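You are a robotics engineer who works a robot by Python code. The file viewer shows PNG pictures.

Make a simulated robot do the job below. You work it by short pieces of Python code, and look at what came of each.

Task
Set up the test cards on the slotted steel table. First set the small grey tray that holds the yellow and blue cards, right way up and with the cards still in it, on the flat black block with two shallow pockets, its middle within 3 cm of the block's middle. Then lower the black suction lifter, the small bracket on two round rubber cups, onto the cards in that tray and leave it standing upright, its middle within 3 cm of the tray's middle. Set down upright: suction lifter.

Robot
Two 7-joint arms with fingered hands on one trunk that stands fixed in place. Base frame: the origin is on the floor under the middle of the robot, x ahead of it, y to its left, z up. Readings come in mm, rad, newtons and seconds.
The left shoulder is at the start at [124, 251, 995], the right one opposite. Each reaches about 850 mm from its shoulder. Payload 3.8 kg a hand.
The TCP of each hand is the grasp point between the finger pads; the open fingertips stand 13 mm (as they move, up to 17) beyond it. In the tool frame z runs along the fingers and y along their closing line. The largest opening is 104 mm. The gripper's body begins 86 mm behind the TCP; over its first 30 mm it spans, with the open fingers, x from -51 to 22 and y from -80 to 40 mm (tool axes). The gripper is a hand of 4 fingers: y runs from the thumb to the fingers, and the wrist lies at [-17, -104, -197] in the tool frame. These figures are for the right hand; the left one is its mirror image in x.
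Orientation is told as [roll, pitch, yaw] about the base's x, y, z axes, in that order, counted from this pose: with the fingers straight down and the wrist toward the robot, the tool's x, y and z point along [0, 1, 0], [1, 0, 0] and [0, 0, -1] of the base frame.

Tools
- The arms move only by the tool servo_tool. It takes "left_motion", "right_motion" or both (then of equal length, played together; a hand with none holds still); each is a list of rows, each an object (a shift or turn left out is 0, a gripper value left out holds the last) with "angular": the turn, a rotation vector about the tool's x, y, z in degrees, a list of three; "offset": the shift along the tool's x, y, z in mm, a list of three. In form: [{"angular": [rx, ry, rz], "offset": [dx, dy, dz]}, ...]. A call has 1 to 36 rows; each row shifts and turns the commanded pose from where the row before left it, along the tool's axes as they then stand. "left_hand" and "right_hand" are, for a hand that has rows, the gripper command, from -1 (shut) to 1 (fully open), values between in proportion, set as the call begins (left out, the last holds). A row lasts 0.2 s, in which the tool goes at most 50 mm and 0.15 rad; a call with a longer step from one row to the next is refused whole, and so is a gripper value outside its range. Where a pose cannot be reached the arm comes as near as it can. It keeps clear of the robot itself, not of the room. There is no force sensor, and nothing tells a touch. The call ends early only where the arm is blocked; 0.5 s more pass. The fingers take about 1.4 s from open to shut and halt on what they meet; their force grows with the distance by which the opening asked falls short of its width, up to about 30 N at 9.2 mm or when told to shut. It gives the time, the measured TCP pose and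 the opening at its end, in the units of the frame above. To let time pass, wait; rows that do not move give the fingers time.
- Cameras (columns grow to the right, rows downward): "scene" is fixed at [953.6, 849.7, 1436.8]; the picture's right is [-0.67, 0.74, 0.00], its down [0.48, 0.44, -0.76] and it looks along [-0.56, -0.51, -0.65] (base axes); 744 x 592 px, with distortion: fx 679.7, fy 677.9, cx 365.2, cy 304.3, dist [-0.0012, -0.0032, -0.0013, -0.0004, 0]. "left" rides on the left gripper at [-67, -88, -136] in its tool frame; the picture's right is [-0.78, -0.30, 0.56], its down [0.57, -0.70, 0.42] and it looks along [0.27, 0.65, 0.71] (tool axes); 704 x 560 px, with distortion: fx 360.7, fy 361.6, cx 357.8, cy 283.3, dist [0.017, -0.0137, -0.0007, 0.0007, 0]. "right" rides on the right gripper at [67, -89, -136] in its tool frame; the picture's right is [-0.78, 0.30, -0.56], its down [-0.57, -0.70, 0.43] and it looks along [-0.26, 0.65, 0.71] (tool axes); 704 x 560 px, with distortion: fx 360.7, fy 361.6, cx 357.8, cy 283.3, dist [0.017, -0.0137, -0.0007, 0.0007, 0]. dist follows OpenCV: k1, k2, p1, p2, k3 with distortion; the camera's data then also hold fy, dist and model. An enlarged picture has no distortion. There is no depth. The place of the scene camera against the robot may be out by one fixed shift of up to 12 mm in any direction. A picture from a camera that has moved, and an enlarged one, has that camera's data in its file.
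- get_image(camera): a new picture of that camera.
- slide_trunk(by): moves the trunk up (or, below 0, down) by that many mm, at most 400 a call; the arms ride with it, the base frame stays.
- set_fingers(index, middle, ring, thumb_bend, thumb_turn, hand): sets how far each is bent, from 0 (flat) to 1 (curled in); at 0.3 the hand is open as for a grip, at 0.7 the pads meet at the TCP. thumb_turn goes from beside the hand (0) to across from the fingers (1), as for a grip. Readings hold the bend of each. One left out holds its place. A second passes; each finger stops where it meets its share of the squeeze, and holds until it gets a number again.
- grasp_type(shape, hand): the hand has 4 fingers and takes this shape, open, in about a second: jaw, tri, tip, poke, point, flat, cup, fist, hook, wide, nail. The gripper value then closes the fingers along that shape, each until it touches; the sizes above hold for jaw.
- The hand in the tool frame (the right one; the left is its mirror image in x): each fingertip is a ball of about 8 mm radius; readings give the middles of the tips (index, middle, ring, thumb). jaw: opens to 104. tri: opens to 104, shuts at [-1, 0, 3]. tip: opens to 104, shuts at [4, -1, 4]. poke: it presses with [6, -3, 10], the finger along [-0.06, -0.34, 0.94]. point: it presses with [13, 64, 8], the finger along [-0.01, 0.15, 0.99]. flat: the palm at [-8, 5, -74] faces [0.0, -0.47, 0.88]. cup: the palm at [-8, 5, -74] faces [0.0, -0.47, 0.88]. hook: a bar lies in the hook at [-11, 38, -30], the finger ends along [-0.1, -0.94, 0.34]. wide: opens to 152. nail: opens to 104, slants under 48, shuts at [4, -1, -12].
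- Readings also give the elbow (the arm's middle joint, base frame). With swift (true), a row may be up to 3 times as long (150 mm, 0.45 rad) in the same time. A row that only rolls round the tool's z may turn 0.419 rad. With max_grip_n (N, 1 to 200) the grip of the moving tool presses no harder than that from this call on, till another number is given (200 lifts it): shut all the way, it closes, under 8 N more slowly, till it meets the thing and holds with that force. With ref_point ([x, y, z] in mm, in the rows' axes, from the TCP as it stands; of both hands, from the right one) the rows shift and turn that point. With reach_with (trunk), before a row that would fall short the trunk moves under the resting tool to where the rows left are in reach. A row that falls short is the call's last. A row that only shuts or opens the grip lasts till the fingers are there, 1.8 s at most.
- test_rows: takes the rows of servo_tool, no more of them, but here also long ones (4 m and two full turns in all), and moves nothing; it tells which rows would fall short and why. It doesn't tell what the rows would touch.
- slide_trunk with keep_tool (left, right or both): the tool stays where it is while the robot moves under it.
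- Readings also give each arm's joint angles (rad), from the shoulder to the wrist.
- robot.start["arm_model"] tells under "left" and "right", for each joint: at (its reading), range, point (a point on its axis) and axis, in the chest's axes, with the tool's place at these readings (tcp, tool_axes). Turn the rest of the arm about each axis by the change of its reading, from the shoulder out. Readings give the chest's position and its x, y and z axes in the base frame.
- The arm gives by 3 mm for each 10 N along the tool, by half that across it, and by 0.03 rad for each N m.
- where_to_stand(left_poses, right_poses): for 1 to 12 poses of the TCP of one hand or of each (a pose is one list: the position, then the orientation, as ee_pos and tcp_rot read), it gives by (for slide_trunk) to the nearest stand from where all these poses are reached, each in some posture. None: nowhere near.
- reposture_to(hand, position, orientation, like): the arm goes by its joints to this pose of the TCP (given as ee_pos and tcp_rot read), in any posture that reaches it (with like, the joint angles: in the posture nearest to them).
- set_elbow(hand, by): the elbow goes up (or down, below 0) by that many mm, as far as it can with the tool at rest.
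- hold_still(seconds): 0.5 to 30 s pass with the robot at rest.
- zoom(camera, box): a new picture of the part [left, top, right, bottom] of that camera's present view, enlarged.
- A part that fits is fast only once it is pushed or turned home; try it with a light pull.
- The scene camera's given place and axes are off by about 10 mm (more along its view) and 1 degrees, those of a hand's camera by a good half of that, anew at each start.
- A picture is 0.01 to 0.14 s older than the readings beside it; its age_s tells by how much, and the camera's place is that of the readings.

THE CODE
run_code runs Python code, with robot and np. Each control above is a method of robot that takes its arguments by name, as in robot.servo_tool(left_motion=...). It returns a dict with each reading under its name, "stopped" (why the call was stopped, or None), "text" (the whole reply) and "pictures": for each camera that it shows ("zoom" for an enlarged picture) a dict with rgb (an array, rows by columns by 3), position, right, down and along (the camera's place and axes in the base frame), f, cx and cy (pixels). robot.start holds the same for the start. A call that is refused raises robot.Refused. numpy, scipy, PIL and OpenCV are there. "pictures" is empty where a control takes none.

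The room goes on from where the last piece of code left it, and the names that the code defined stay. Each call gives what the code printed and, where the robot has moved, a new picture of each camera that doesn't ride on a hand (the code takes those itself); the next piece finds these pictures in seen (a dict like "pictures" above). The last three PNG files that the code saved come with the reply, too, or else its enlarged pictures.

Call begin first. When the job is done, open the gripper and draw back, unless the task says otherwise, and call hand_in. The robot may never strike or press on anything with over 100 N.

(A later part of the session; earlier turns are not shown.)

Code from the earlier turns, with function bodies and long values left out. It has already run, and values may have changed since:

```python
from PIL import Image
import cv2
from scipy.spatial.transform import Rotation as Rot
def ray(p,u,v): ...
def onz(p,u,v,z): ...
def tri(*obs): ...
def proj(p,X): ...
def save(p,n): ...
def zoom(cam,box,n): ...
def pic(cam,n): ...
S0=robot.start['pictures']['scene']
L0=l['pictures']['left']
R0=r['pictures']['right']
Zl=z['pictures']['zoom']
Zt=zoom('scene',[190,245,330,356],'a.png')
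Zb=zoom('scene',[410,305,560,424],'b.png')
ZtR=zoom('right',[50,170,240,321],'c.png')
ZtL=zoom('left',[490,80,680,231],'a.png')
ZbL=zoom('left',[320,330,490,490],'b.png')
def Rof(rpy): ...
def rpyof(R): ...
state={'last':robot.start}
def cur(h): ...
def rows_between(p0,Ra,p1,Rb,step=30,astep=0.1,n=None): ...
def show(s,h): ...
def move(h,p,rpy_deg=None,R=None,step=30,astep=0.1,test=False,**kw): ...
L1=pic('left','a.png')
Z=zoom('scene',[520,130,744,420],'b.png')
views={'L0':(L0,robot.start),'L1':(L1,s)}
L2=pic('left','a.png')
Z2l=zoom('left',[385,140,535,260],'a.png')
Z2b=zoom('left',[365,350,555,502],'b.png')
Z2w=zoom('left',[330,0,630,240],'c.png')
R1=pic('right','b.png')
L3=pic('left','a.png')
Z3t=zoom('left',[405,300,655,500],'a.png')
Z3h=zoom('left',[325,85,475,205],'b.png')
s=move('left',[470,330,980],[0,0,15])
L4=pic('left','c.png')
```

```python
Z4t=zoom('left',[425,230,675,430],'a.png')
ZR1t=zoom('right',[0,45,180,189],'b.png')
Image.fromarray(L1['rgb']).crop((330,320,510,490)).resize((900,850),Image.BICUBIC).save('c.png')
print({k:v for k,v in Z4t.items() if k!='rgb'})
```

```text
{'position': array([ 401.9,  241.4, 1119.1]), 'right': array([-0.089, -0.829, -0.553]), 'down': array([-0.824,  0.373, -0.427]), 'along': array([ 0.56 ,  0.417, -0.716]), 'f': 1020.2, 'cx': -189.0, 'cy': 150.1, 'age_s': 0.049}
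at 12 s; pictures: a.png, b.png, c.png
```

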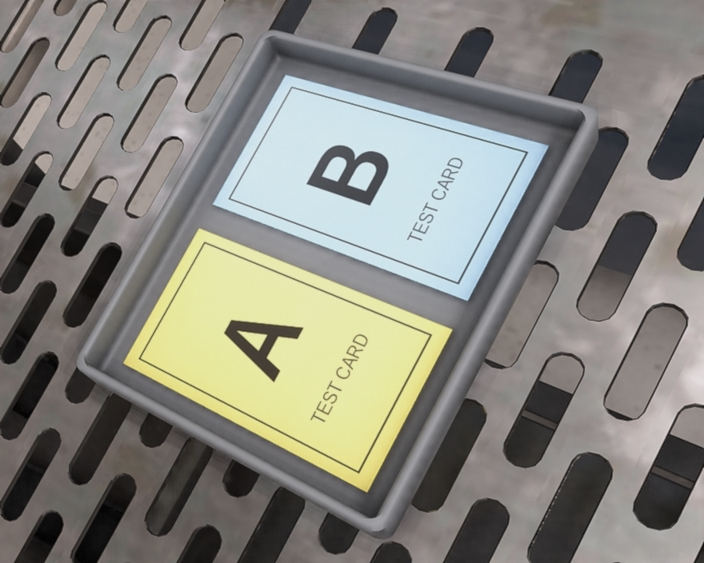

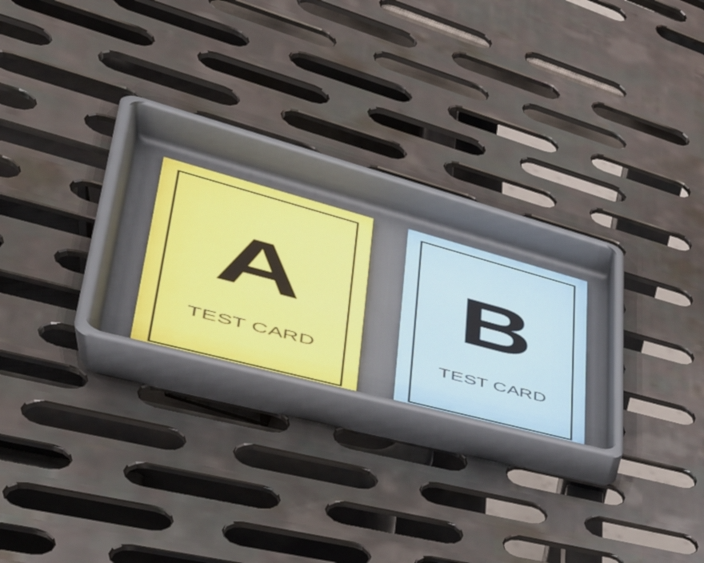

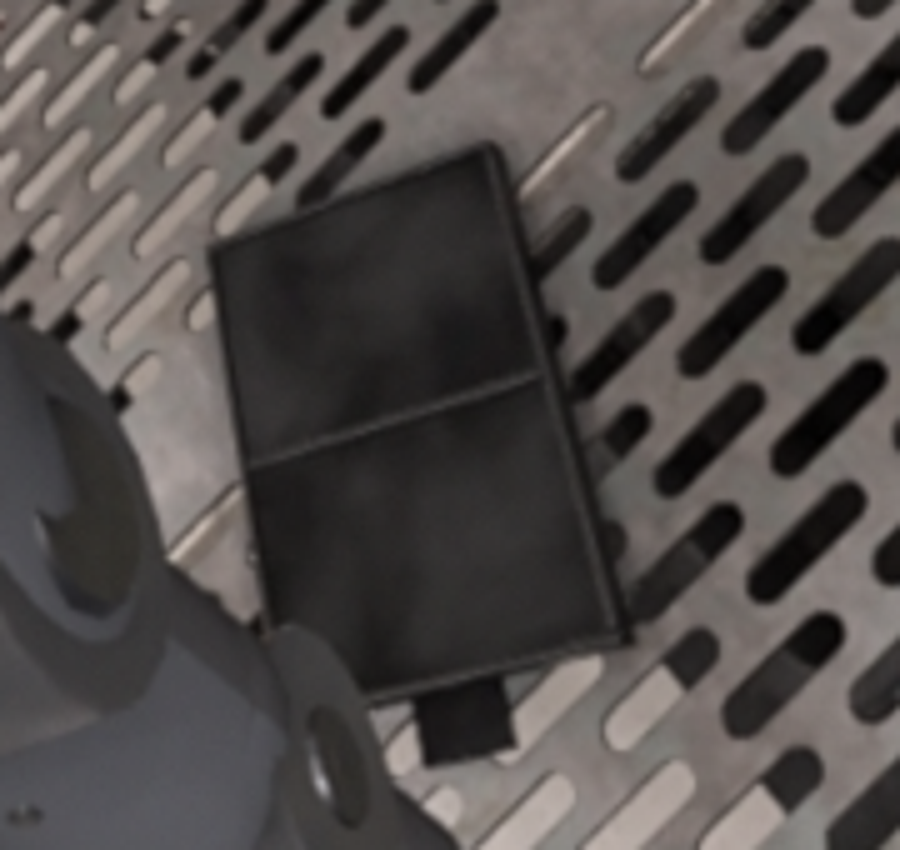

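```python
from scipy.optimize import least_squares
for p in (S0,Zt,Zb,Zl,Z): p['cam']='scene';p['view']='S'
for vw,ps in dict(L0=(L0,ZtL,ZbL),L1=(L1,),L2=(L2,Z2l,Z2b,Z2w),L3=(L3,Z3t,Z3h),L4=(L4,Z4t)).items():
    for p in ps: p['cam']='left';p['view']=vw
for vw,ps in dict(R0=(R0,ZtR),R1=(R1,ZR1t)).items():
    for p in ps: p['cam']='right';p['view']=vw
c1=lambda u,v:(L1,330+(u+.5)/5-.5,320+(v+.5)/5-.5)
P={
'Yfl':[(ZtR,101,179),(Z3t,97,257),(Z4t,123,363),(ZR1t,163,157)],
'Yfr':[(ZtR,316,183),(ZtL,174,349),(Z3t,227,180),(Z4t,199,228),(ZR1t,373,218)],
'Ynl':[(Zt,588,206),(Z3t,216,492),(Z4t,367,493)],
'Ynr':[(ZtR,361,413),(ZtL,500,318),(Zt,396,211),(Z3t,373,411),(Z4t,453,329)],
'Bfl':[(ZtR,350,184),(ZtL,182,324),(Z3t,252,165),(Z4t,213,205),(ZR1t,408,229)],
'Bfr':[(ZtR,527,187),(ZtL,214,187),(Z3t,396,80),(Z4t,286,75),(ZR1t,587,281)],
'Bnl':[(ZtR,397,410),(ZtL,505,290),(Zt,361,213),(Z3t,404,396),(Z4t,469,301)],
'Bnr':[(ZtR,579,396),(ZtL,529,136),(Zt,169,218),(Z3t,581,306),(Z4t,548,145)],
'rim_fl':[(ZtR,61,133),(ZtL,98,497),(Zt,611,389),(Z3t,58,243),(Z4t,82,364),(ZR1t,127,101)],
'rim_fr':[(ZtR,556,149),(ZtL,186,146),(Zt,94,401),(Z3t,396,37),(Z4t,270,36),(ZR1t,619,248)],
'rim_nr':[(ZtR,617,400),(ZtL,570,77),(Zt,137,170),(Z3t,631,313),(Z4t,591,111),(ZR1t,616,453)],
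'rim_nl':[(ZtR,104,440),(ZtL,513,486),(Zt,615,157),(Z3t,194,529),(Z4t,385,532),(ZR1t,83,329)],
'blk1':[(ZbL,261,42),(Zb,118,383),(Z2b,556,146),c1(492,143)],
'blk2':[(ZbL,526,321),(Zb,273,91),(Z2b,405,553),c1(630,642)],
'blk3':[(Zb,581,184),(Z2b,145,387)],
'blk4':[(Zb,454,494),(Z2b,292,42),c1(210,247)],
'blkmid':[(ZbL,370,173),(Zb,207,236),(Z2b,466,337),c1(540,376)],
'blkmid2':[(Zb,508,329),(Z2b,226,214),c1(250,466)],
'tab1':[(ZbL,483,459),(Zb,399,104),(Z2b,281,537),c1(514,748)],
'tab2':[(ZbL,427,518),(Zb,477,127),(Z2b,217,492),c1(424,766)],
'postR':[(Zl,211,353),(Z2l,361,181)],
'postL':[(Zl,423,352),(Z2l,118,264)],
'scrR':[(Zl,271,405),(Z2l,312,261)],
'scrL':[(Zl,344,405),(Z2l,230,288)],
'tabs1':[(Zl,281,336),(Z2l,303,430)],
'tabs2':[(Zl,287,371),(Z2l,302,391)],
'brass':[(Zl,91,515),(Z2l,579,287)],
}
CAL={c:np.zeros(6) for c in('scene','left','right')}
def basis(p):
    B=np.array([p['right'],p['down'],p['along']],float).T
    U,_,Vt=np.linalg.svd(B);return U@Vt
def corr(p,cal=None,dv=None):
    c=(cal or CAL)[p['cam']].copy()
    if dv is not None: c=c+dv
    B=basis(p);q=dict(p)
    q['position']=np.array(p['position'])+B@c[:3]
    B2=B@Rot.from_rotvec(c[3:]).as_matrix()
    q['right'],q['down'],q['along']=B2.T
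    return q
def und(p,u,v):
    K=np.array([[p['f'],0,p['cx']],[0,p.get('fy',p['f']),p['cy']],[0,0,1.]])
    d=p.get('dist',None); d=np.zeros(5) if d is None else np.array(d,float)
    return cv2.undistortPoints(np.array([[[u,v]]],float),K,d)[0,0]
def BA(P,verbose=True):
    names=list(P);cams=['scene','left','right']
    vws=sorted({o[0]['view'] for k in P for o in P[k]})
    obs=[(i,o[0],basis(o[0]),und(*o),cams.index(o[0]['cam']),vws.index(o[0]['view'])) for i,k in enumerate(names) for o in P[k]]
    X0=np.array([tri(*[(corr(p),u,v) for p,u,v in P[k]])[0] for k in names])
    sig=np.array([[14]*3+[.017]*3,[5]*3+[.01]*3,[5]*3+[.01]*3]);sv=np.array([.4]*3+[.0015]*3)
    nv=len(vws)
    def f(x):
        c=x[:18].reshape(3,6)*sig;dv=x[18:18+6*nv].reshape(nv,6)*sv;X=x[18+6*nv:].reshape(-1,3)
        cache={};r=[]
        for i,p,B,xy,ci,vi in obs:
            if vi not in cache:
                cc=c[ci]+dv[vi];cache[vi]=(cc[:3],Rot.from_rotvec(cc[3:]).as_matrix())
            t,Rm=cache[vi]
            d=Rm.T@(B.T@(X[i]-p['position'])-t)
            r+=list((d[:2]/d[2]-xy)/max(1.5/p['f'],0.0012))
        return np.r_[r,x[:18+6*nv]]
    x0=np.r_[np.concatenate([CAL[c] for c in cams])/sig.ravel(),np.zeros(6*nv),X0.ravel()]
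    res=least_squares(f,x0,loss='soft_l1',f_scale=2)
    x=res.x
    for i,c in enumerate(cams): CAL[c]=x[6*i:6*i+6]*sig[i]
    X=dict(zip(names,x[18+6*nv:].reshape(-1,3)))
    cov=np.linalg.inv(res.jac.T@res.jac);sd=np.sqrt(np.diag(cov))[18+6*nv:].reshape(-1,3)
    if verbose:
        for c in cams: print(c,CAL[c][:3],np.degrees(CAL[c][3:]))
        rr=res.fun[:2*len(obs)].reshape(-1,2)
        for i,k in enumerate(names): print(k,X[k].round(1),sd[i].round(1),[round(float(np.linalg.norm(rr[j])),1) for j,o in enumerate(obs) if o[0]==i])
        print('view dev',dict(zip(vws,np.abs(x[18:18+6*nv].reshape(nv,6)).max(1).round(1))))
    return X
X=BA(P)
```

```text
scene [-15.936   8.066  23.107] [-0.761 -0.237 -0.338]
left [-4.866 -3.916  1.491] [0.269 0.955 0.228]
right [-2.96   5.842 -4.563] [-0.209 -0.558  0.251]
Yfl [524.9 318.3 801. ] [1.1 1.2 4.4] [0.5, 0.2, 0.7, 0.4]
Yfr [560.8 282.2 800.9] [1.1 1.2 4.2] [0.6, 0.4, 0.5, 0.3, 0.2]
Ynl [470.8 264.7 800.7] [1.1 1.2 4.4] [0.5, 0.9, 1.0]
Ynr [506.8 228.4 801. ] [1.1 1.3 4.2] [0.8, 0.4, 0.3, 0.4, 0.1]
Bfl [567.2 275.6 800.7] [1.1 1.2 4.2] [0.0, 0.3, 0.3, 0.2, 0.2]
Bfr [603.1 239.5 800.5] [1.3 1.3 4.3] [0.4, 0.2, 0.3, 0.1, 0.3]
Bnl [513.2 221.8 800.6] [1.2 1.3 4.2] [0.1, 0.3, 0.3, 0.2, 0.4]
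Bnr [549.3 185.8 800.5] [1.3 1.4 4.3] [0.4, 0.0, 0.3, 0.1, 0.4]
rim_fl [524.4 328.4 812.2] [1.  1.1 4.2] [0.3, 1.6, 1.2, 1.2, 0.5, 1.6]
rim_fr [613.6 239.2 811.6] [1.3 1.3 4.3] [1.2, 0.6, 0.3, 0.7, 1.6, 1.3]
rim_nr [549.2 175.1 811.2] [1.3 1.4 4.3] [1.0, 0.7, 0.4, 0.8, 1.9, 0.3]
rim_nl [459.7 264.  812.8] [1.1 1.3 4.1] [1.4, 0.6, 1.1, 2.1, 3.9, 0.9]
blk1 [495.  520.5 805.7] [1.1 0.9 4.5] [0.9, 0.6, 1.2, 0.7]
blk2 [384.9 486.4 803.5] [1.  0.9 4.7] [0.5, 1.7, 1.1, 0.6]
blk3 [360.3 566.6 806.8] [1.2 1.2 5. ] [0.0, 0.0]
blk4 [469.7 600.4 806.6] [1.2 1.2 4.7] [0.7, 0.3, 0.2]
blkmid [439.  506.8 806. ] [1.  0.9 4.6] [0.6, 0.9, 0.8, 0.5]
blkmid2 [415.6 581.1 806.8] [1.1 1.2 4.8] [0.5, 0.2, 0.3]
tab1 [362.  512.3 802.3] [1.  1.  4.8] [0.2, 0.5, 0.4, 0.4]
tab2 [356.3 532.3 802.8] [1.  1.  4.8] [1.0, 0.6, 1.0, 0.7]
postR [654.6 690.4 885.2] [1.7 1.8 4.4] [0.3, 0.2]
postL [608.2 741.  885.5] [1.7 1.9 4.5] [0.3, 0.2]
scrR [641.8 709.5 858.6] [1.7 1.8 4.5] [0.4, 0.3]
scrL [625.5 727.3 858.5] [1.7 1.8 4.5] [0.0, 0.0]
tabs1 [604.9 692.1 836.8] [1.6 1.6 4.5] [0.0, 0.0]
tabs2 [614.9 701.3 836.5] [1.7 1.7 4.5] [0.0, 0.0]
brass [688.6 674.  802.6] [1.8 1.6 4.5] [0.3, 0.2]
view dev {'L0': np.float64(0.6), 'L1': np.float64(1.1), 'L2': np.float64(0.5), 'L3': np.float64(0.3), 'L4': np.float64(0.6), 'R0': np.float64(0.3), 'R1': np.float64(0.4), 'S': np.float64(0.1)}
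at 12 s; pictures: none, as the robot has not moved
```

```python
def campose(h,pos,R):
    # nominal camera from the L0/R0 view
    p0={'left':L0,'right':R0}[h];s0=robot.start
    Ra=Rof(s0[h+'_tcp_rot']);pa=np.array(s0[h+'_ee_pos'])
    q=dict(p0);T=R@Ra.T
    q['position']=np.array(pos)+T@(p0['position']-pa)
    for k in('right','down','along'): q[k]=T@p0[k]
    return corr(q)
tc=[X[k] for k in('rim_fl','rim_fr','rim_nr','rim_nl')]
for pos,rpy in [([470,330,930],[0,-35,15]),([500,300,920],[0,-40,30]),([500,300,920],[-35,0,20]),([520,280,920],[35,0,20]),([500,280,930],[0,25,20]),([520,260,900],[-25,-25,20])]:
    R=Rot.from_euler('z',rpy[2],degrees=True).as_matrix()@Rof(np.radians([rpy[0],rpy[1],0]))
    q=campose('left',pos,R);print(pos,rpy,q['position'].round(),[proj(q,x).round() for x in tc])
```

```text
[470, 330, 930] [0, -35, 15] [344. 228. 997.] [array([490., 437.]), array([593., 309.]), array([757., 319.]), array([634., 520.])]
[500, 300, 920] [0, -40, 30] [400. 167. 973.] [array([456., 482.]), array([617., 353.]), array([808., 424.]), array([545., 641.])]
[500, 300, 920] [-35, 0, 20] [ 413.  296. 1072.] [array([320., 412.]), array([429., 319.]), array([521., 388.]), array([414., 519.])]
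[520, 280, 920] [35, 0, 20] [488. 126. 996.] [array([463., 366.]), array([514., 186.]), array([690., 208.]), array([583., 462.])]
[500, 280, 930] [0, 25, 20] [ 507.  213. 1091.] [array([349., 332.]), array([427., 196.]), array([539., 249.]), array([446., 399.])]
[520, 260, 900] [-25, -25, 20] [ 389.  211. 1005.] [array([293., 487.]), array([428., 372.]), array([543., 431.]), array([388., 622.])]
at 12 s; pictures: none, as the robot has not moved
```

```python
def Ryt(yaw,roll=0,pitch=0): return Rot.from_euler('z',yaw,degrees=True).as_matrix()@Rof(np.radians([roll,pitch,0]))
def zoomon(cam,p,pts,n,m=25):
    uv=np.array([proj(corr(p),x) for x in pts]);lo=uv.min(0)-m;hi=uv.max(0)+m
    H,W=p['rgb'].shape[:2]
    box=[int(max(0,lo[0])),int(max(0,lo[1])),int(min(W,hi[0])),int(min(H,hi[1]))]
    z=zoom(cam,box,n);z['cam']=cam;z['view']=p['view'];return z
def vpic(cam,name,n):
    p=pic(cam,n);p['cam']=cam;p['view']='S' if cam=='scene' else name;views[name]=(p,state['last']);return p
t=move('left',[500,300,940],R=Ryt(20,-35,0),test=True)
if 'every row' in t['text']:
    s=move('left',[500,300,940],R=Ryt(20,-35,0))
    L5=vpic('left','L5','a.png');Z5t=zoomon('left',L5,tc,'b.png')
t=move('left',[490,350,940],R=Ryt(15,0,-30),test=True)
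if 'every row' in t['text']:
    s=move('left',[490,350,940],R=Ryt(15,0,-30))
    L6=vpic('left','L6','d.png');Z6t=zoomon('left',L6,tc,'c.png')
```

```text
every row is in reach
left fingertips at the last pose, as now bent (base frame): [[560.0, 310.0, 945.0], [555.0, 327.0, 931.0], [547.0, 348.0, 921.0], [445.0, 279.0, 940.0]]
left pos [501.6, 300.3, 937.8] rpy [-34.6   0.1  20.4] w 103.6 elbow [151.1, 572.9, 999.2] j [-0.007, 1.541, 0.709, 2.389, 1.408, -1.14, 1.445] stop None
left hand would fall short: row 5, 6, 7, 8 (row 5: joint 4 at its end (1 is at the shoulder); short by 6.0 mm and 0.087 rad; the last pose is in reach with the trunk moved by -150.0 mm; with reach_with the robot looks for a place from which the rows are in reach)
left fingertips at the last pose, as now bent (base frame): [[543.0, 352.0, 970.0], [539.0, 374.0, 970.0], [531.0, 397.0, 973.0], [440.0, 337.0, 912.0]]
at 13 s; pictures: scene, a.png, b.png
```

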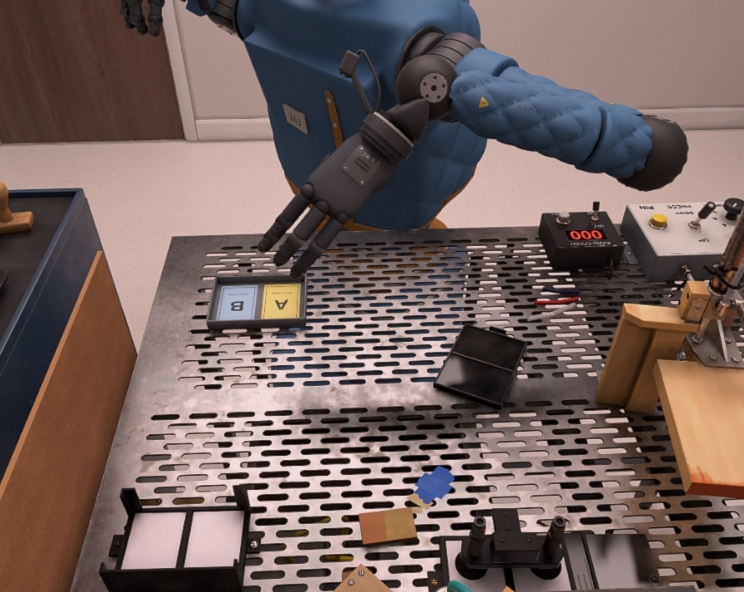

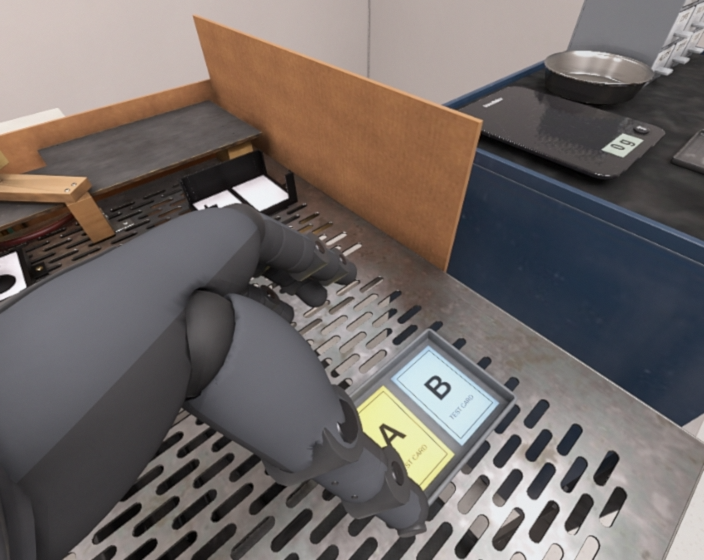

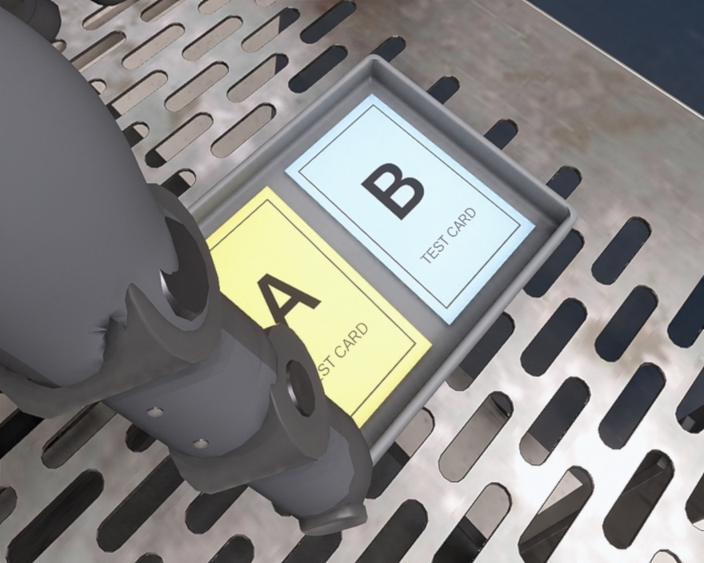

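```python
t=move('left',[540,320,950],R=Ryt(25,25,0),test=True)
if 'every row' in t['text']:
    s=move('left',[540,320,950],R=Ryt(25,25,0))
    L6=vpic('left','L6','a.png');Z6t=zoomon('left',L6,tc,'b.png')
```

```text
every row is in reach
left fingertips at the last pose, as now bent (base frame): [[597.0, 336.0, 945.0], [589.0, 356.0, 954.0], [581.0, 374.0, 968.0], [485.0, 295.0, 952.0]]
left pos [539.7, 318.5, 952.3] rpy [25.  -0.1 25. ] w 103.6 elbow [284.1, 443.2, 1196.5] j [-0.298, 2.44, 0.841, 2.04, 1.511, -1.614, 1.349] stop None
at 16 s; pictures: scene, a.png, b.png
```

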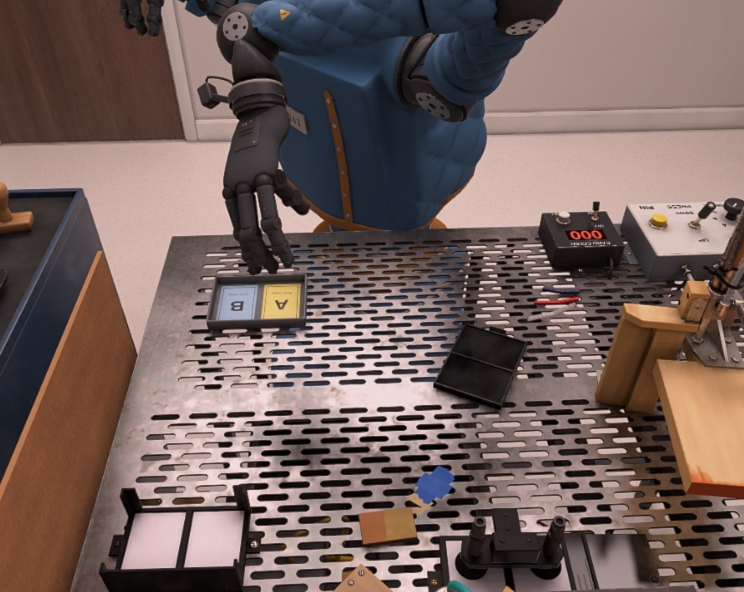

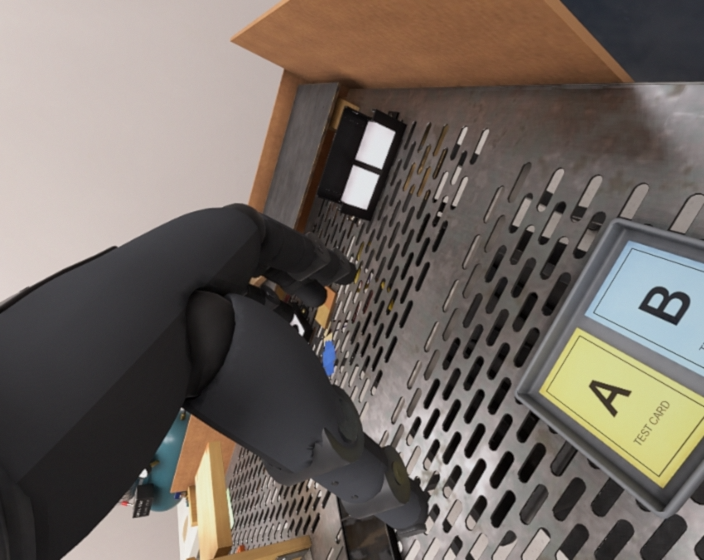

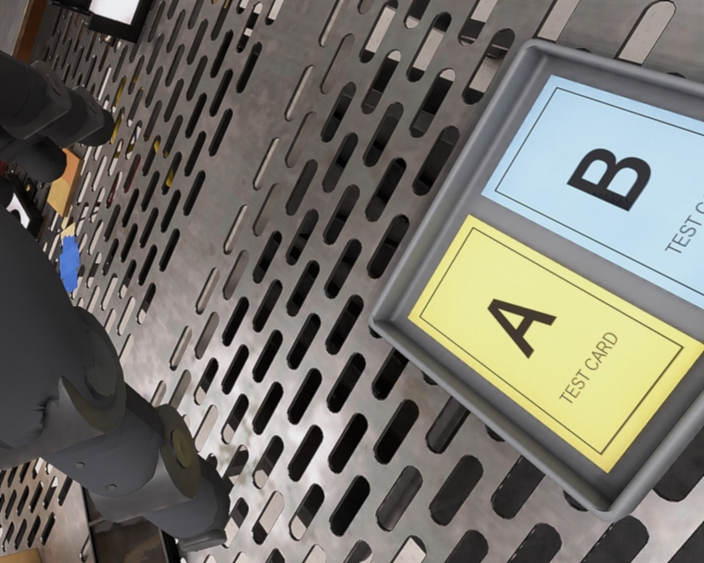

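```python
for k,o in dict(Yfr=(268,186),Ynr=(432,345),Bfl=(284,170),Bfr=(373,94),Bnl=(449,325),Bnr=(535,226),rim_fr=(371,59),rim_nr=(572,215)).items(): P[k].append((Z5t,*o))
for k,o in dict(Yfl=(407,318),Yfr=(470,214),Ynl=(607,473),Bfl=(482,194),Bfr=(552,75),rim_fl=(376,321),rim_fr=(532,45),rim_nl=(611,517)).items(): P[k].append((Z6t,*o))
X=BA(P)
s=move('left',[520,270,940],[0,0,45])
```

```text
scene [-15.617   7.033  21.326] [-0.769 -0.26  -0.523]
left [-4.221 -5.1   -0.553] [0.221 0.673 0.208]
right [-1.799  6.43  -4.343] [ 0.011 -0.63   0.271]
Yfl [525.3 318.7 802.6] [1.  1.1 1.5] [0.9, 0.1, 0.8, 0.3, 0.9]
Yfr [561.4 282.6 802.4] [1.1 1.  1.2] [0.6, 0.5, 0.6, 0.5, 0.3, 0.7, 0.1]
Ynl [471.2 264.9 802.4] [1.  1.1 1.5] [0.4, 1.3, 0.7, 0.6]
Ynr [507.4 228.7 802.1] [1.  1.1 1.3] [0.7, 0.4, 0.3, 0.4, 0.1, 0.0]
Bfl [567.8 276.1 802. ] [1.1 1.  1.2] [0.3, 0.5, 0.3, 0.3, 0.3, 0.9, 0.1]
Bfr [603.8 240.  802. ] [1.2 1.1 1.3] [0.4, 0.1, 0.4, 0.1, 0.4, 1.0, 0.8]
Bnl [513.9 222.1 801.7] [1.1 1.1 1.3] [0.1, 0.4, 0.3, 0.3, 0.5, 0.4]
Bnr [550.1 186.1 801.5] [1.1 1.2 1.4] [0.5, 0.2, 0.2, 0.2, 0.4, 0.3]
rim_fl [524.9 328.7 813.4] [1.  1.  1.2] [0.3, 1.9, 1.2, 0.6, 0.8, 1.6, 2.4]
rim_fr [614.2 239.9 812.7] [1.2 1.1 1.3] [1.5, 0.1, 0.3, 0.2, 1.3, 1.6, 1.8, 0.9]
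rim_nr [550.1 175.4 812.1] [1.1 1.2 1.3] [1.1, 0.6, 0.4, 0.9, 2.1, 0.4, 1.2]
rim_nl [460.4 264.2 813.8] [1.  1.1 1.1] [1.4, 1.0, 0.8, 1.6, 4.5, 0.8, 1.4]
blk1 [495.  520.9 807.5] [1.1 0.9 2. ] [1.1, 0.6, 1.4, 0.7]
blk2 [384.8 486.5 805.1] [1.  0.9 2.3] [0.5, 1.8, 1.1, 0.6]
blk3 [360.  566.7 808.8] [1.2 1.2 2.8] [0.1, 0.0]
blk4 [469.5 600.8 808.5] [1.2 1.2 2.3] [0.7, 0.3, 0.2]
blkmid [438.9 507.  807.7] [1.  0.9 2.1] [0.5, 0.9, 0.7, 0.5]
blkmid2 [415.3 581.4 808.7] [1.1 1.2 2.5] [0.5, 0.2, 0.3]
tab1 [361.8 512.4 804. ] [1.  0.9 2.4] [0.2, 0.5, 0.3, 0.4]
tab2 [356.  532.4 804.6] [1.  1.  2.5] [1.1, 0.6, 1.0, 0.7]
postR [654.5 691.1 887.1] [1.6 1.8 2. ] [0.3, 0.2]
postL [607.9 741.8 887.7] [1.6 1.9 2.1] [0.3, 0.2]
scrR [641.5 710.3 860.6] [1.6 1.7 2. ] [0.4, 0.3]
scrL [625.1 728.1 860.5] [1.6 1.8 2. ] [0.0, 0.0]
tabs1 [604.6 692.9 838.8] [1.5 1.6 2.1] [0.0, 0.0]
tabs2 [614.6 702.1 838.5] [1.6 1.6 2.1] [0.0, 0.0]
brass [688.3 675.1 804.4] [1.7 1.5 2. ] [0.2, 0.2]
view dev {'L0': np.float64(0.8), 'L1': np.float64(1.2), 'L2': np.float64(0.6), 'L3': np.float64(0.7), 'L4': np.float64(1.1), 'L5': np.float64(0.5), 'L6': np.float64(1.1), 'R0': np.float64(0.5), 'R1': np.float64(0.3), 'S': np.float64(0.1)}
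left pos [520.0, 271.5, 939.8] rpy [ 0.1  0.1 44.7] w 103.6 elbow [276.6, 461.8, 1191.7] j [-0.29, 2.367, 0.918, 2.182, 1.583, -1.564, 1.957] stop None
at 18 s; pictures: scene
```

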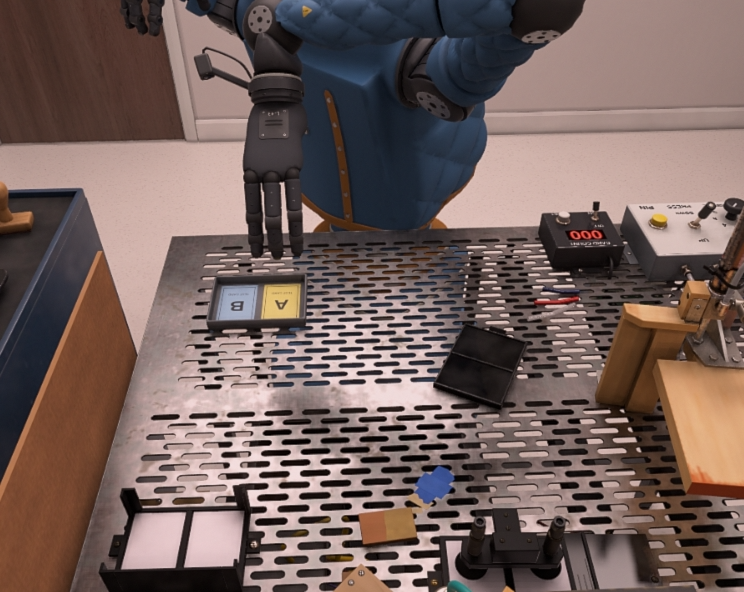

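```python
def projN(p,Xs):
    d=Xs-p['position'];c=np.stack([d@p['right'],d@p['down'],d@p['along']],-1)
    x=c[...,0]/c[...,2];y=c[...,1]/c[...,2]
    ds=p.get('dist',None)
    if ds is not None:
        k1,k2,p1,p2,k3=ds;r2=x*x+y*y;k=1+k1*r2+k2*r2*r2
        x,y=x*k+2*p1*x*y+p2*(r2+2*x*x),y*k+p1*(r2+2*y*y)+2*p2*x*y
    return x*p['f']+p['cx'],y*p.get('fy',p['f'])+p['cy']
def ortho(p,c,ang,z,w=220,h=180,res=4):
    a=np.radians(ang);e1=np.array([np.cos(a),np.sin(a),0]);e2=np.array([np.sin(a),-np.cos(a),0])
    U,V=np.meshgrid((np.arange(int(w*res))-w*res/2)/res,(np.arange(int(h*res))-h*res/2)/res)
    Xs=np.array([c[0],c[1],z])+U[...,None]*e1+V[...,None]*e2
    u,v=projN(corr(p),Xs)
    return cv2.remap(p['rgb'],u.astype('f4'),v.astype('f4'),cv2.INTER_CUBIC)
def edge(im):
    g=cv2.GaussianBlur(cv2.cvtColor(im,cv2.COLOR_RGB2GRAY).astype('f4'),(0,0),1.0)
    m=np.hypot(cv2.Sobel(g,-1,1,0),cv2.Sobel(g,-1,0,1));return np.sqrt(m)
def sweep(pa,pb,c,w=60,h=60,zs=np.arange(788,808,1.)):
    sc=[]
    for z in zs:
        a=edge(ortho(pa,c,-45,z,w,h,2));b=edge(ortho(pb,c,-45,z,w,h,2));sc.append(np.corrcoef(a.ravel(),b.ravel())[0,1])
    return zs[int(np.argmax(sc))],round(max(sc),2)
for c in [(600,320),(560,370),(500,400)]:
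    print(c,[sweep(a,b,c) for a,b in[(L0,L4),(L4,L6),(L0,S0),(L1,L6),(R0,L0),(R0,L4)]])
for c in [(480,460),(540,580),(400,450)]:
    print(c,[sweep(a,b,c) for a,b in[(L0,L2),(L1,L2),(L2,S0),(L1,S0)]])
Image.fromarray(np.vstack([ortho(Z3t,(537.4,252),-45,812,160,120),ortho(Z4t,(537.4,252),-45,812,160,120)])).save('a.png')
s=robot.grasp_type(shape='wide',hand='left');state['last']=s;print(s['left_width'],s['left_fingertips'])
for g in (0.6,0.45,0.3,0.2):
    s=robot.servo_tool(left_motion=[{}]*4,left_hand=g);state['last']=s;print(g,s['left_width'],s['left_fingertips'])
```

```text
(600, 320) [(np.float64(800.0), np.float64(0.54)), (np.float64(800.0), np.float64(0.42)), (np.float64(799.0), np.float64(0.35)), (np.float64(798.0), np.float64(0.63)), (np.float64(800.0), np.float64(0.57)), (np.float64(800.0), np.float64(0.71))]
(560, 370) [(np.float64(800.0), np.float64(0.66)), (np.float64(800.0), np.float64(0.72)), (np.float64(799.0), np.float64(0.68)), (np.float64(798.0), np.float64(0.9)), (np.float64(800.0), np.float64(0.67)), (np.float64(800.0), np.float64(0.94))]
(500, 400) [(np.float64(801.0), np.float64(0.85)), (np.float64(799.0), np.float64(0.84)), (np.float64(800.0), np.float64(0.89)), (np.float64(798.0), np.float64(0.95)), (np.float64(799.0), np.float64(0.17)), (np.float64(799.0), np.float64(0.14))]
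(480, 460) [(np.float64(801.0), np.float64(0.86)), (np.float64(803.0), np.float64(0.65)), (np.float64(800.0), np.float64(0.86)), (np.float64(801.0), np.float64(0.64))]
(540, 580) [(np.float64(800.0), np.float64(0.72)), (np.float64(802.0), np.float64(0.67)), (np.float64(801.0), np.float64(0.83)), (np.float64(801.0), np.float64(0.64))]
(400, 450) [(np.float64(802.0), np.float64(0.78)), (np.float64(804.0), np.float64(0.63)), (np.float64(800.0), np.float64(0.71)), (np.float64(801.0), np.float64(0.64))]
143.7 [[-14.9, 82.6, -13.3], [11.2, 83.4, -12.0], [36.4, 80.1, -12.1], [-1.0, -82.6, -11.4]]
0.6 120.0 [[-12.6, 67.8, -2.2], [11.6, 68.7, -1.9], [35.0, 67.7, -5.2], [-0.2, -68.5, -4.1]]
0.45 111.3 [[-13.1, 62.8, 1.2], [10.9, 63.4, 2.5], [35.4, 63.4, -1.3], [-0.4, -63.0, -0.2]]
0.3 98.3 [[-12.3, 55.6, 4.0], [11.0, 57.2, 4.3], [34.8, 57.0, 0.0], [-0.1, -57.6, 2.8]]
0.2 92.7 [[-10.5, 49.0, 5.3], [10.1, 55.0, 3.8], [34.6, 53.9, 0.2], [0.0, -54.3, 2.7]]
at 25 s; pictures: scene, a.png
```

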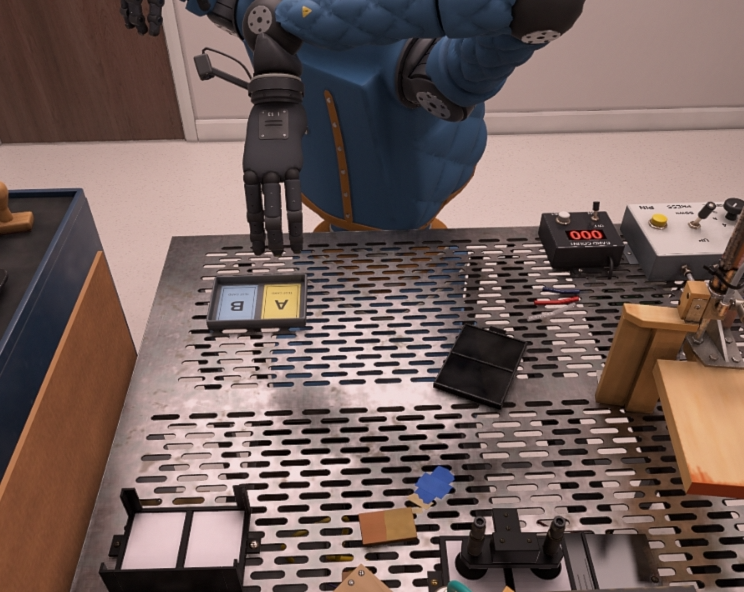

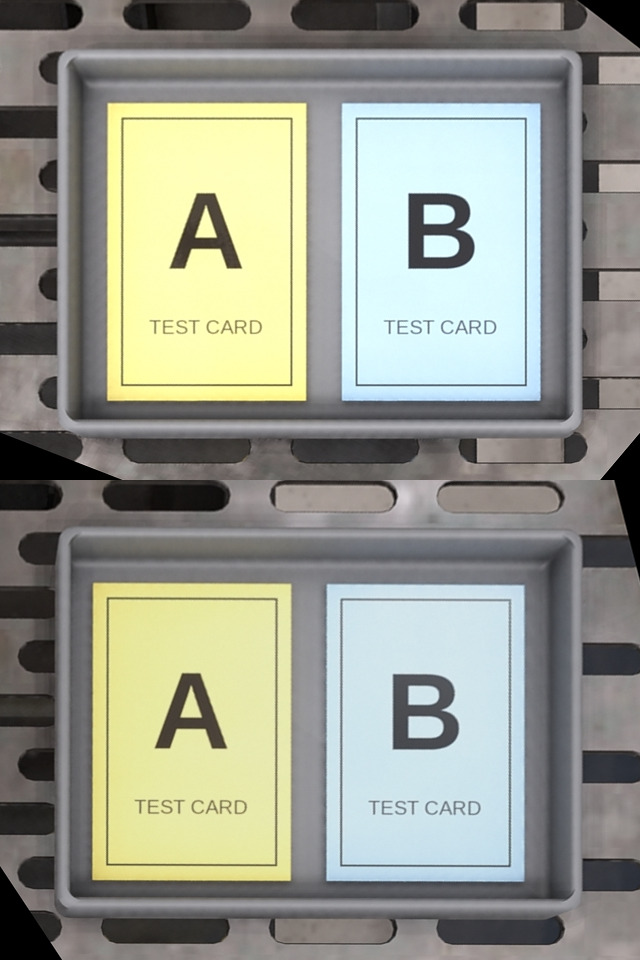

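```python
s=robot.servo_tool(left_motion=[{}]*5,left_hand=0.6);state['last']=s;print(s['left_width'],s['left_fingertips'])
def testpath(h,wps):
    p0,Ra=cur(h);rows=[]
    for p,R in wps:
        p=np.array(p,float);rows+=rows_between(p0,Ra,p,R,step=80,astep=0.3);p0,Ra=p,R
    t=robot.test_rows(**{h+'_motion':rows});print(len(rows),t['text'])
TC=np.array([537.4,252.0]);BC=np.array([427.3,543.7])
xl=np.array([-np.sin(np.radians(45)),np.cos(np.radians(45))])
G=TC-3*xl
print(G)
testpath('left',[([*G,813],Ryt(45)),([*G,880],Ryt(45)),([*BC,880],Ryt(107.3)),([*BC,820],Ryt(107.3)),([*BC,950],Ryt(107.3)),([633,719,950],Ryt(43)),([633,719,850],Ryt(43))])
cS=corr(S0)
for n,(u,v) in dict(post1=(596,401),post2=(655,412)).items(): print(n,onz(cS,u,v,800))
print(tri((cS,596,401),(corr(L2),361,384)))
s=move('left',[*G,860],[0,0,45])
L7=vpic('left','L7','a.png');Zs=zoom('scene',[170,200,350,343],'b.png')
```

```text
122.6 [[-12.8, 68.0, -2.7], [10.7, 69.2, -0.9], [35.2, 68.1, -4.9], [-0.2, -68.3, -4.1]]
[539.521 249.879]
16 every row is in reach
left fingertips at the last pose, as now bent (base frame): [[690.0, 756.0, 854.0], [674.0, 774.0, 852.0], [656.0, 791.0, 856.0], [581.0, 671.0, 855.0]]
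post1 [381.347 676.907 800.   ]
post2 [349.78  735.813 800.   ]
(array([374.287, 676.911, 795.91 ]), [2.8, 2.8])
left pos [537.1, 246.5, 863.0] rpy [-0.2  0.1 45.3] w 122.6 elbow [325.3, 444.2, 1157.7] j [-0.541, 2.431, 0.948, 2.194, 1.408, -1.527, 2.145] stop None
at 28 s; pictures: scene, a.png, b.png
```

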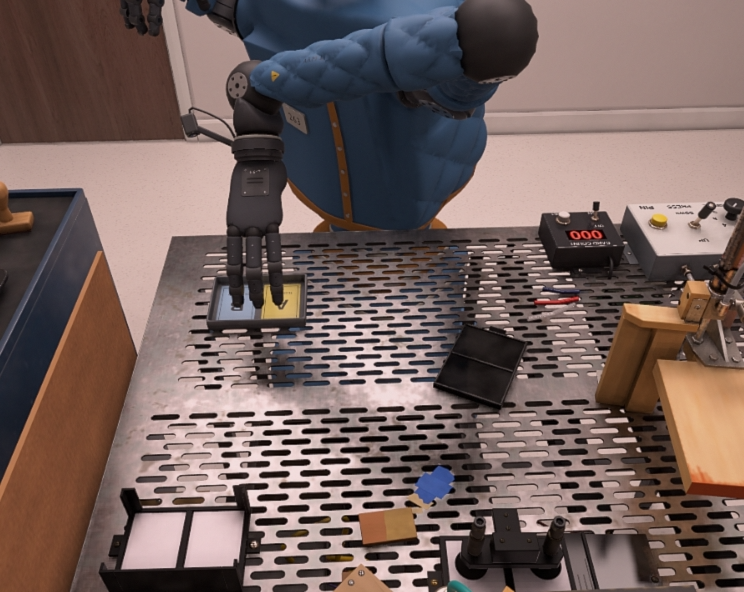

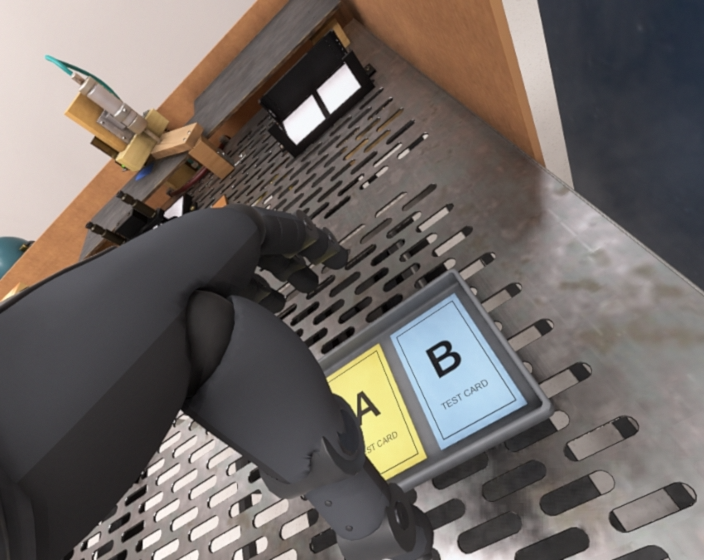

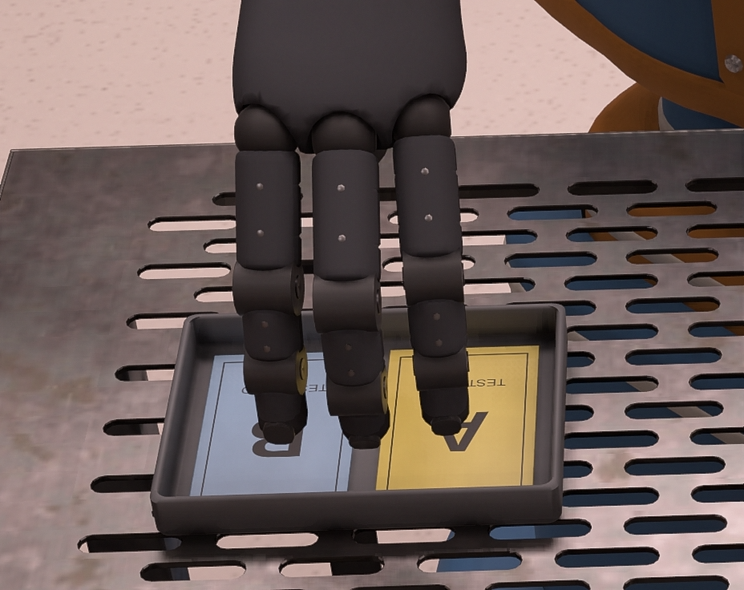

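```python
def tips(h):
    p,R=cur(h);return np.array([p+R@np.array(t) for t in state['last'][h+'_fingertips']])
def overlay(p,n,pts=(),balls=(),lines=()):
    q=corr(p);im=np.ascontiguousarray(p['rgb']).copy()
    for x in pts:
        u=proj(q,x);cv2.drawMarker(im,(int(round(u[0])),int(round(u[1]))),(255,0,0),cv2.MARKER_CROSS,9,1)
    for x in balls:
        u=proj(q,x);rr=8*p['f']/((x-q['position'])@q['along']);cv2.circle(im,(int(round(u[0])),int(round(u[1]))),int(round(rr)),(0,255,0),1)
    for a,b in lines:
        u=proj(q,a);v=proj(q,b);cv2.line(im,tuple(int(round(k)) for k in u),tuple(int(round(k)) for k in v),(255,255,0),1)
    Image.fromarray(im).save(n)
Zs['cam']='scene';Zs['view']='S'
tc=[X[k] for k in('rim_fl','rim_fr','rim_nr','rim_nl')]
overlay(Zs,'b.png',tc,tips('left'));overlay(L7,'a.png',tc+[X[k] for k in X if k[0] in 'BY'],tips('left'))
s=move('left',[*G,840],[0,0,45])
s=move('left',[*G,830],[0,0,45])
```

```text
left pos [542.3, 250.6, 839.5] rpy [-0.2  0.1 44.7] w 122.6 elbow [336.2, 443.7, 1141.7] j [-0.609, 2.416, 0.942, 2.197, 1.335, -1.517, 2.161] stop None
left pos [538.7, 250.2, 831.3] rpy [-0.1 -0.2 44.7] w 122.6 elbow [341.2, 444.6, 1140.9] j [-0.623, 2.426, 0.93, 2.21, 1.316, -1.513, 2.189] stop None
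at 29 s; pictures: scene, b.png, a.png
```

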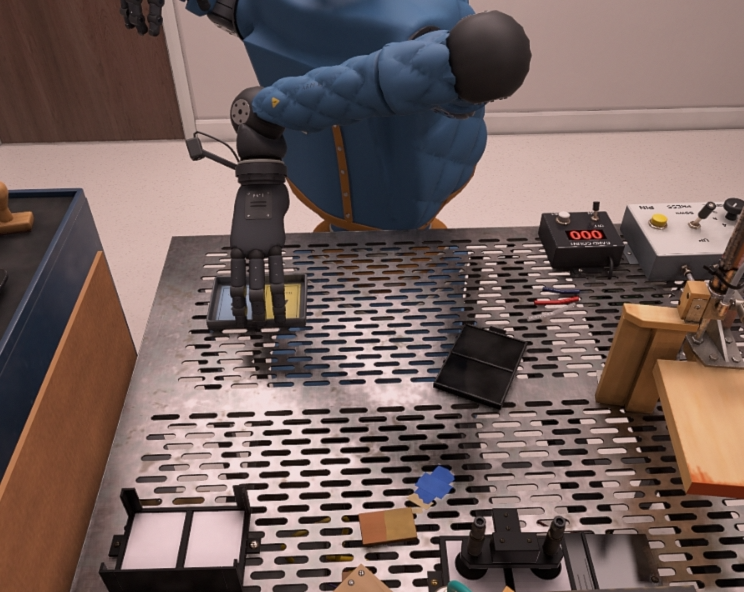

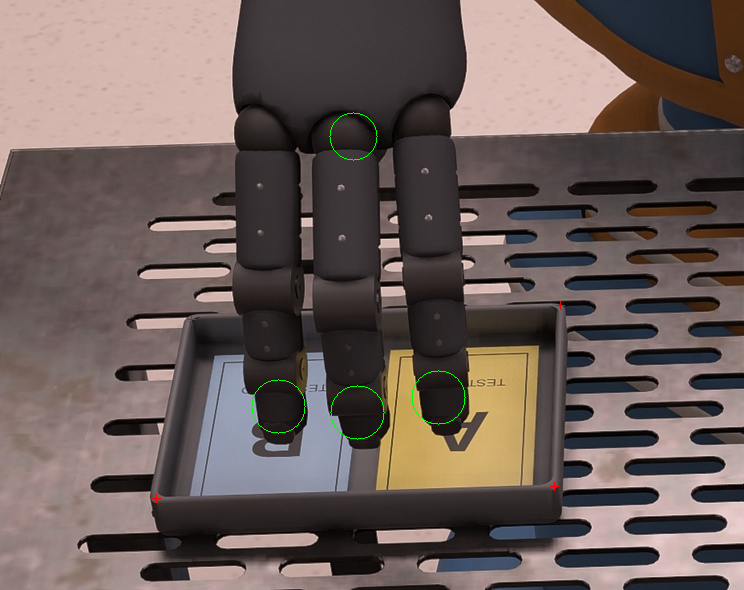

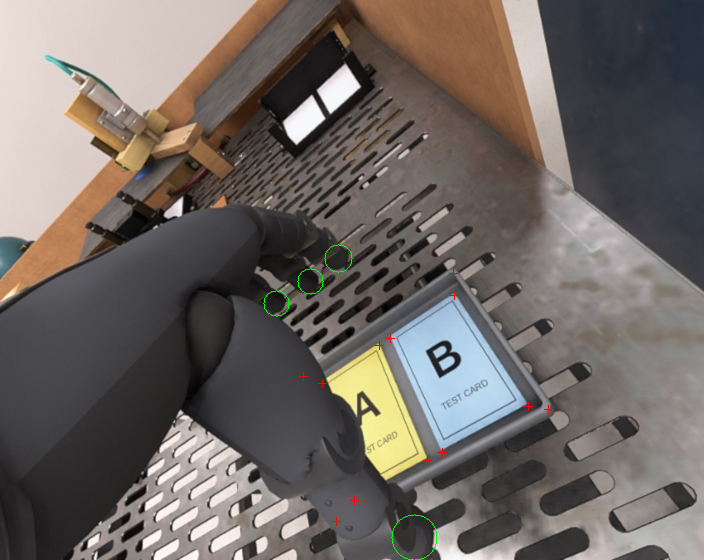

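```python
s=move('left',[*G,814.5],[0,0,45],step=8)
print(tips('left'))
L8=vpic('left','L8','a.png');Zs=zoom('scene',[170,220,350,363],'b.png');Zs['cam']='scene';Zs['view']='S'
R2=vpic('right','R2','d.png');ZR2=zoomon('right',R2,tc,'c.png',m=35)
```

```text
left pos [539.2, 251.4, 812.5] rpy [ 0.2 -0.1 45.3] w 122.6 elbow [346.1, 441.9, 1129.4] j [-0.658, 2.436, 0.906, 2.211, 1.278, -1.496, 2.227] stop None
[[596.156 290.685 815.298]
 [580.306 308.084 813.57 ]
 [562.131 324.533 817.642]
 [491.272 202.728 816.463]]
at 30 s; pictures: scene, b.png, d.png, c.png
```

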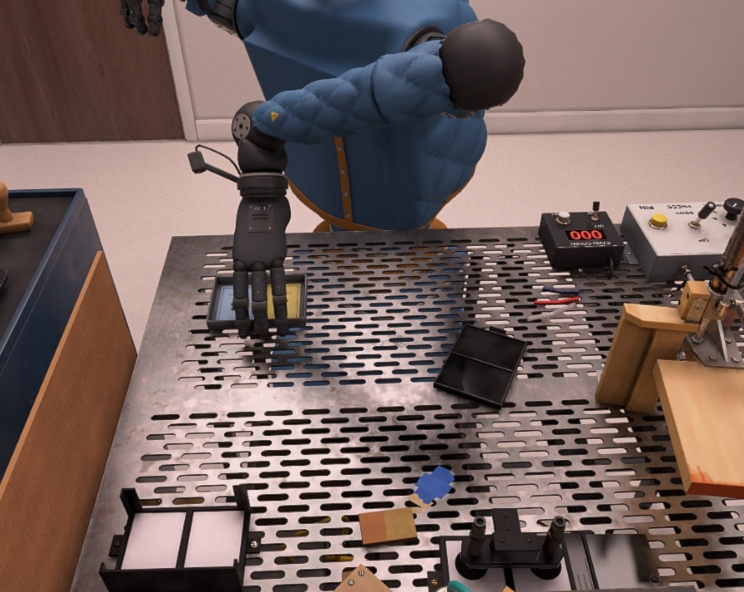

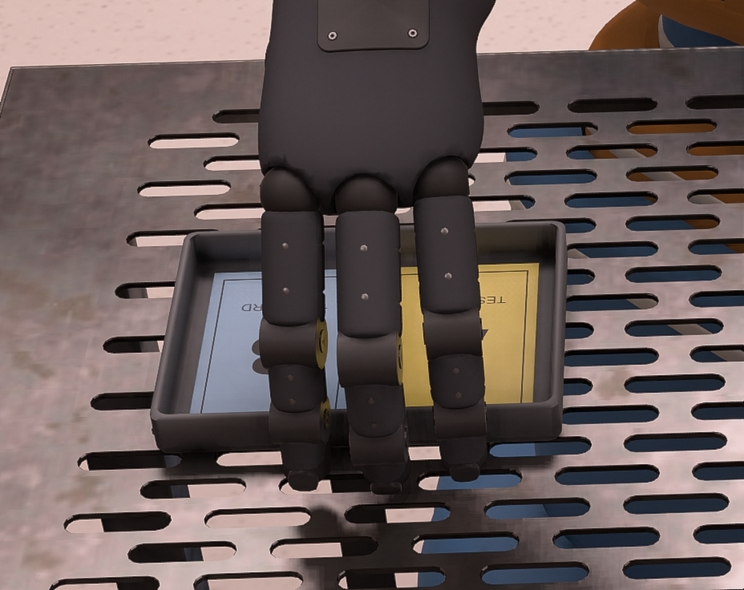

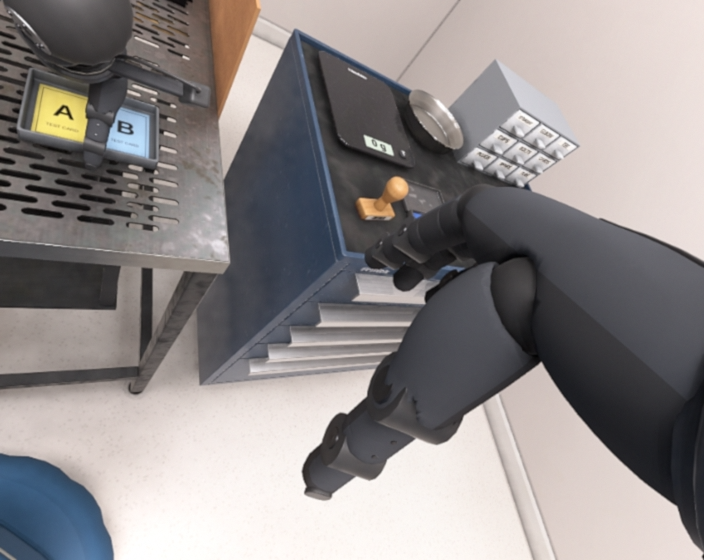

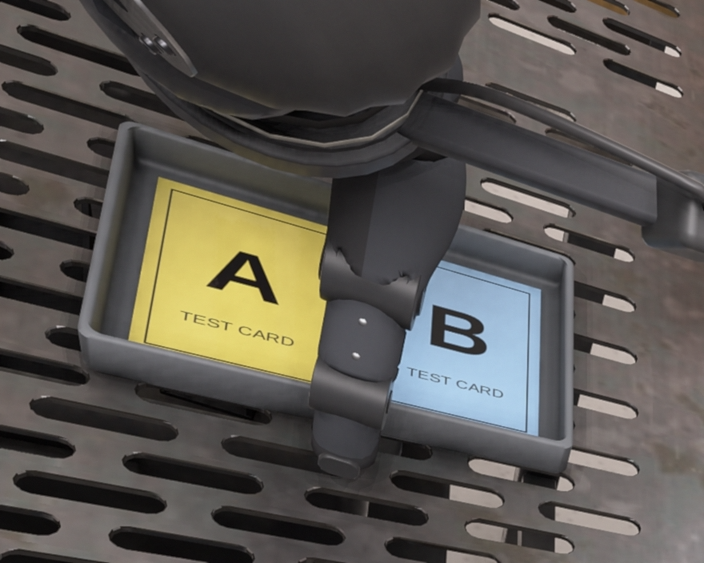

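```python
def grip(h,g,n=5,**kw):
    s=robot.servo_tool(**{h+'_motion':[{}]*n,h+'_hand':g},**kw);state['last']=s;show(s,h);print(s[h+'_fingertips']);return s
s=grip('left',0.4,4,max_grip_n=7)
s=grip('left',-1,8,max_grip_n=7)
print(tips('left'))
def sz(box,n):
    p=zoom('scene',box,n);p['cam']='scene';p['view']='S';return p
L8=vpic('left','L8','a.png');Zs=sz([170,220,350,363],'b.png')
ZR2=zoomon('right',R2,tc,'c.png',m=35)
```

```text
left pos [539.3, 251.5, 813.0] rpy [ 0.2 -0.2 45.3] w 106.6 elbow [346.1, 441.9, 1129.4] j [-0.658, 2.435, 0.906, 2.211, 1.278, -1.497, 2.227] stop None
[[-12.1, 60.8, 1.3], [11.0, 62.1, 3.7], [34.7, 61.8, -0.9], [-0.2, -60.8, -0.4]]
left pos [539.2, 251.4, 812.9] rpy [ 0.2  0.2 45.4] w 89.2 elbow [346.1, 441.9, 1129.4] j [-0.658, 2.435, 0.908, 2.21, 1.283, -1.496, 2.224] stop None
[[-11.4, 53.3, 3.8], [11.5, 51.7, 4.3], [33.9, 50.8, -0.2], [-0.2, -56.1, 2.2]]
[[584.737 281.329 808.906]
 [567.312 296.276 808.479]
 [550.755 311.369 813.049]
 [499.927 211.33  810.868]]
at 34 s; pictures: scene, a.png, b.png, c.png
```

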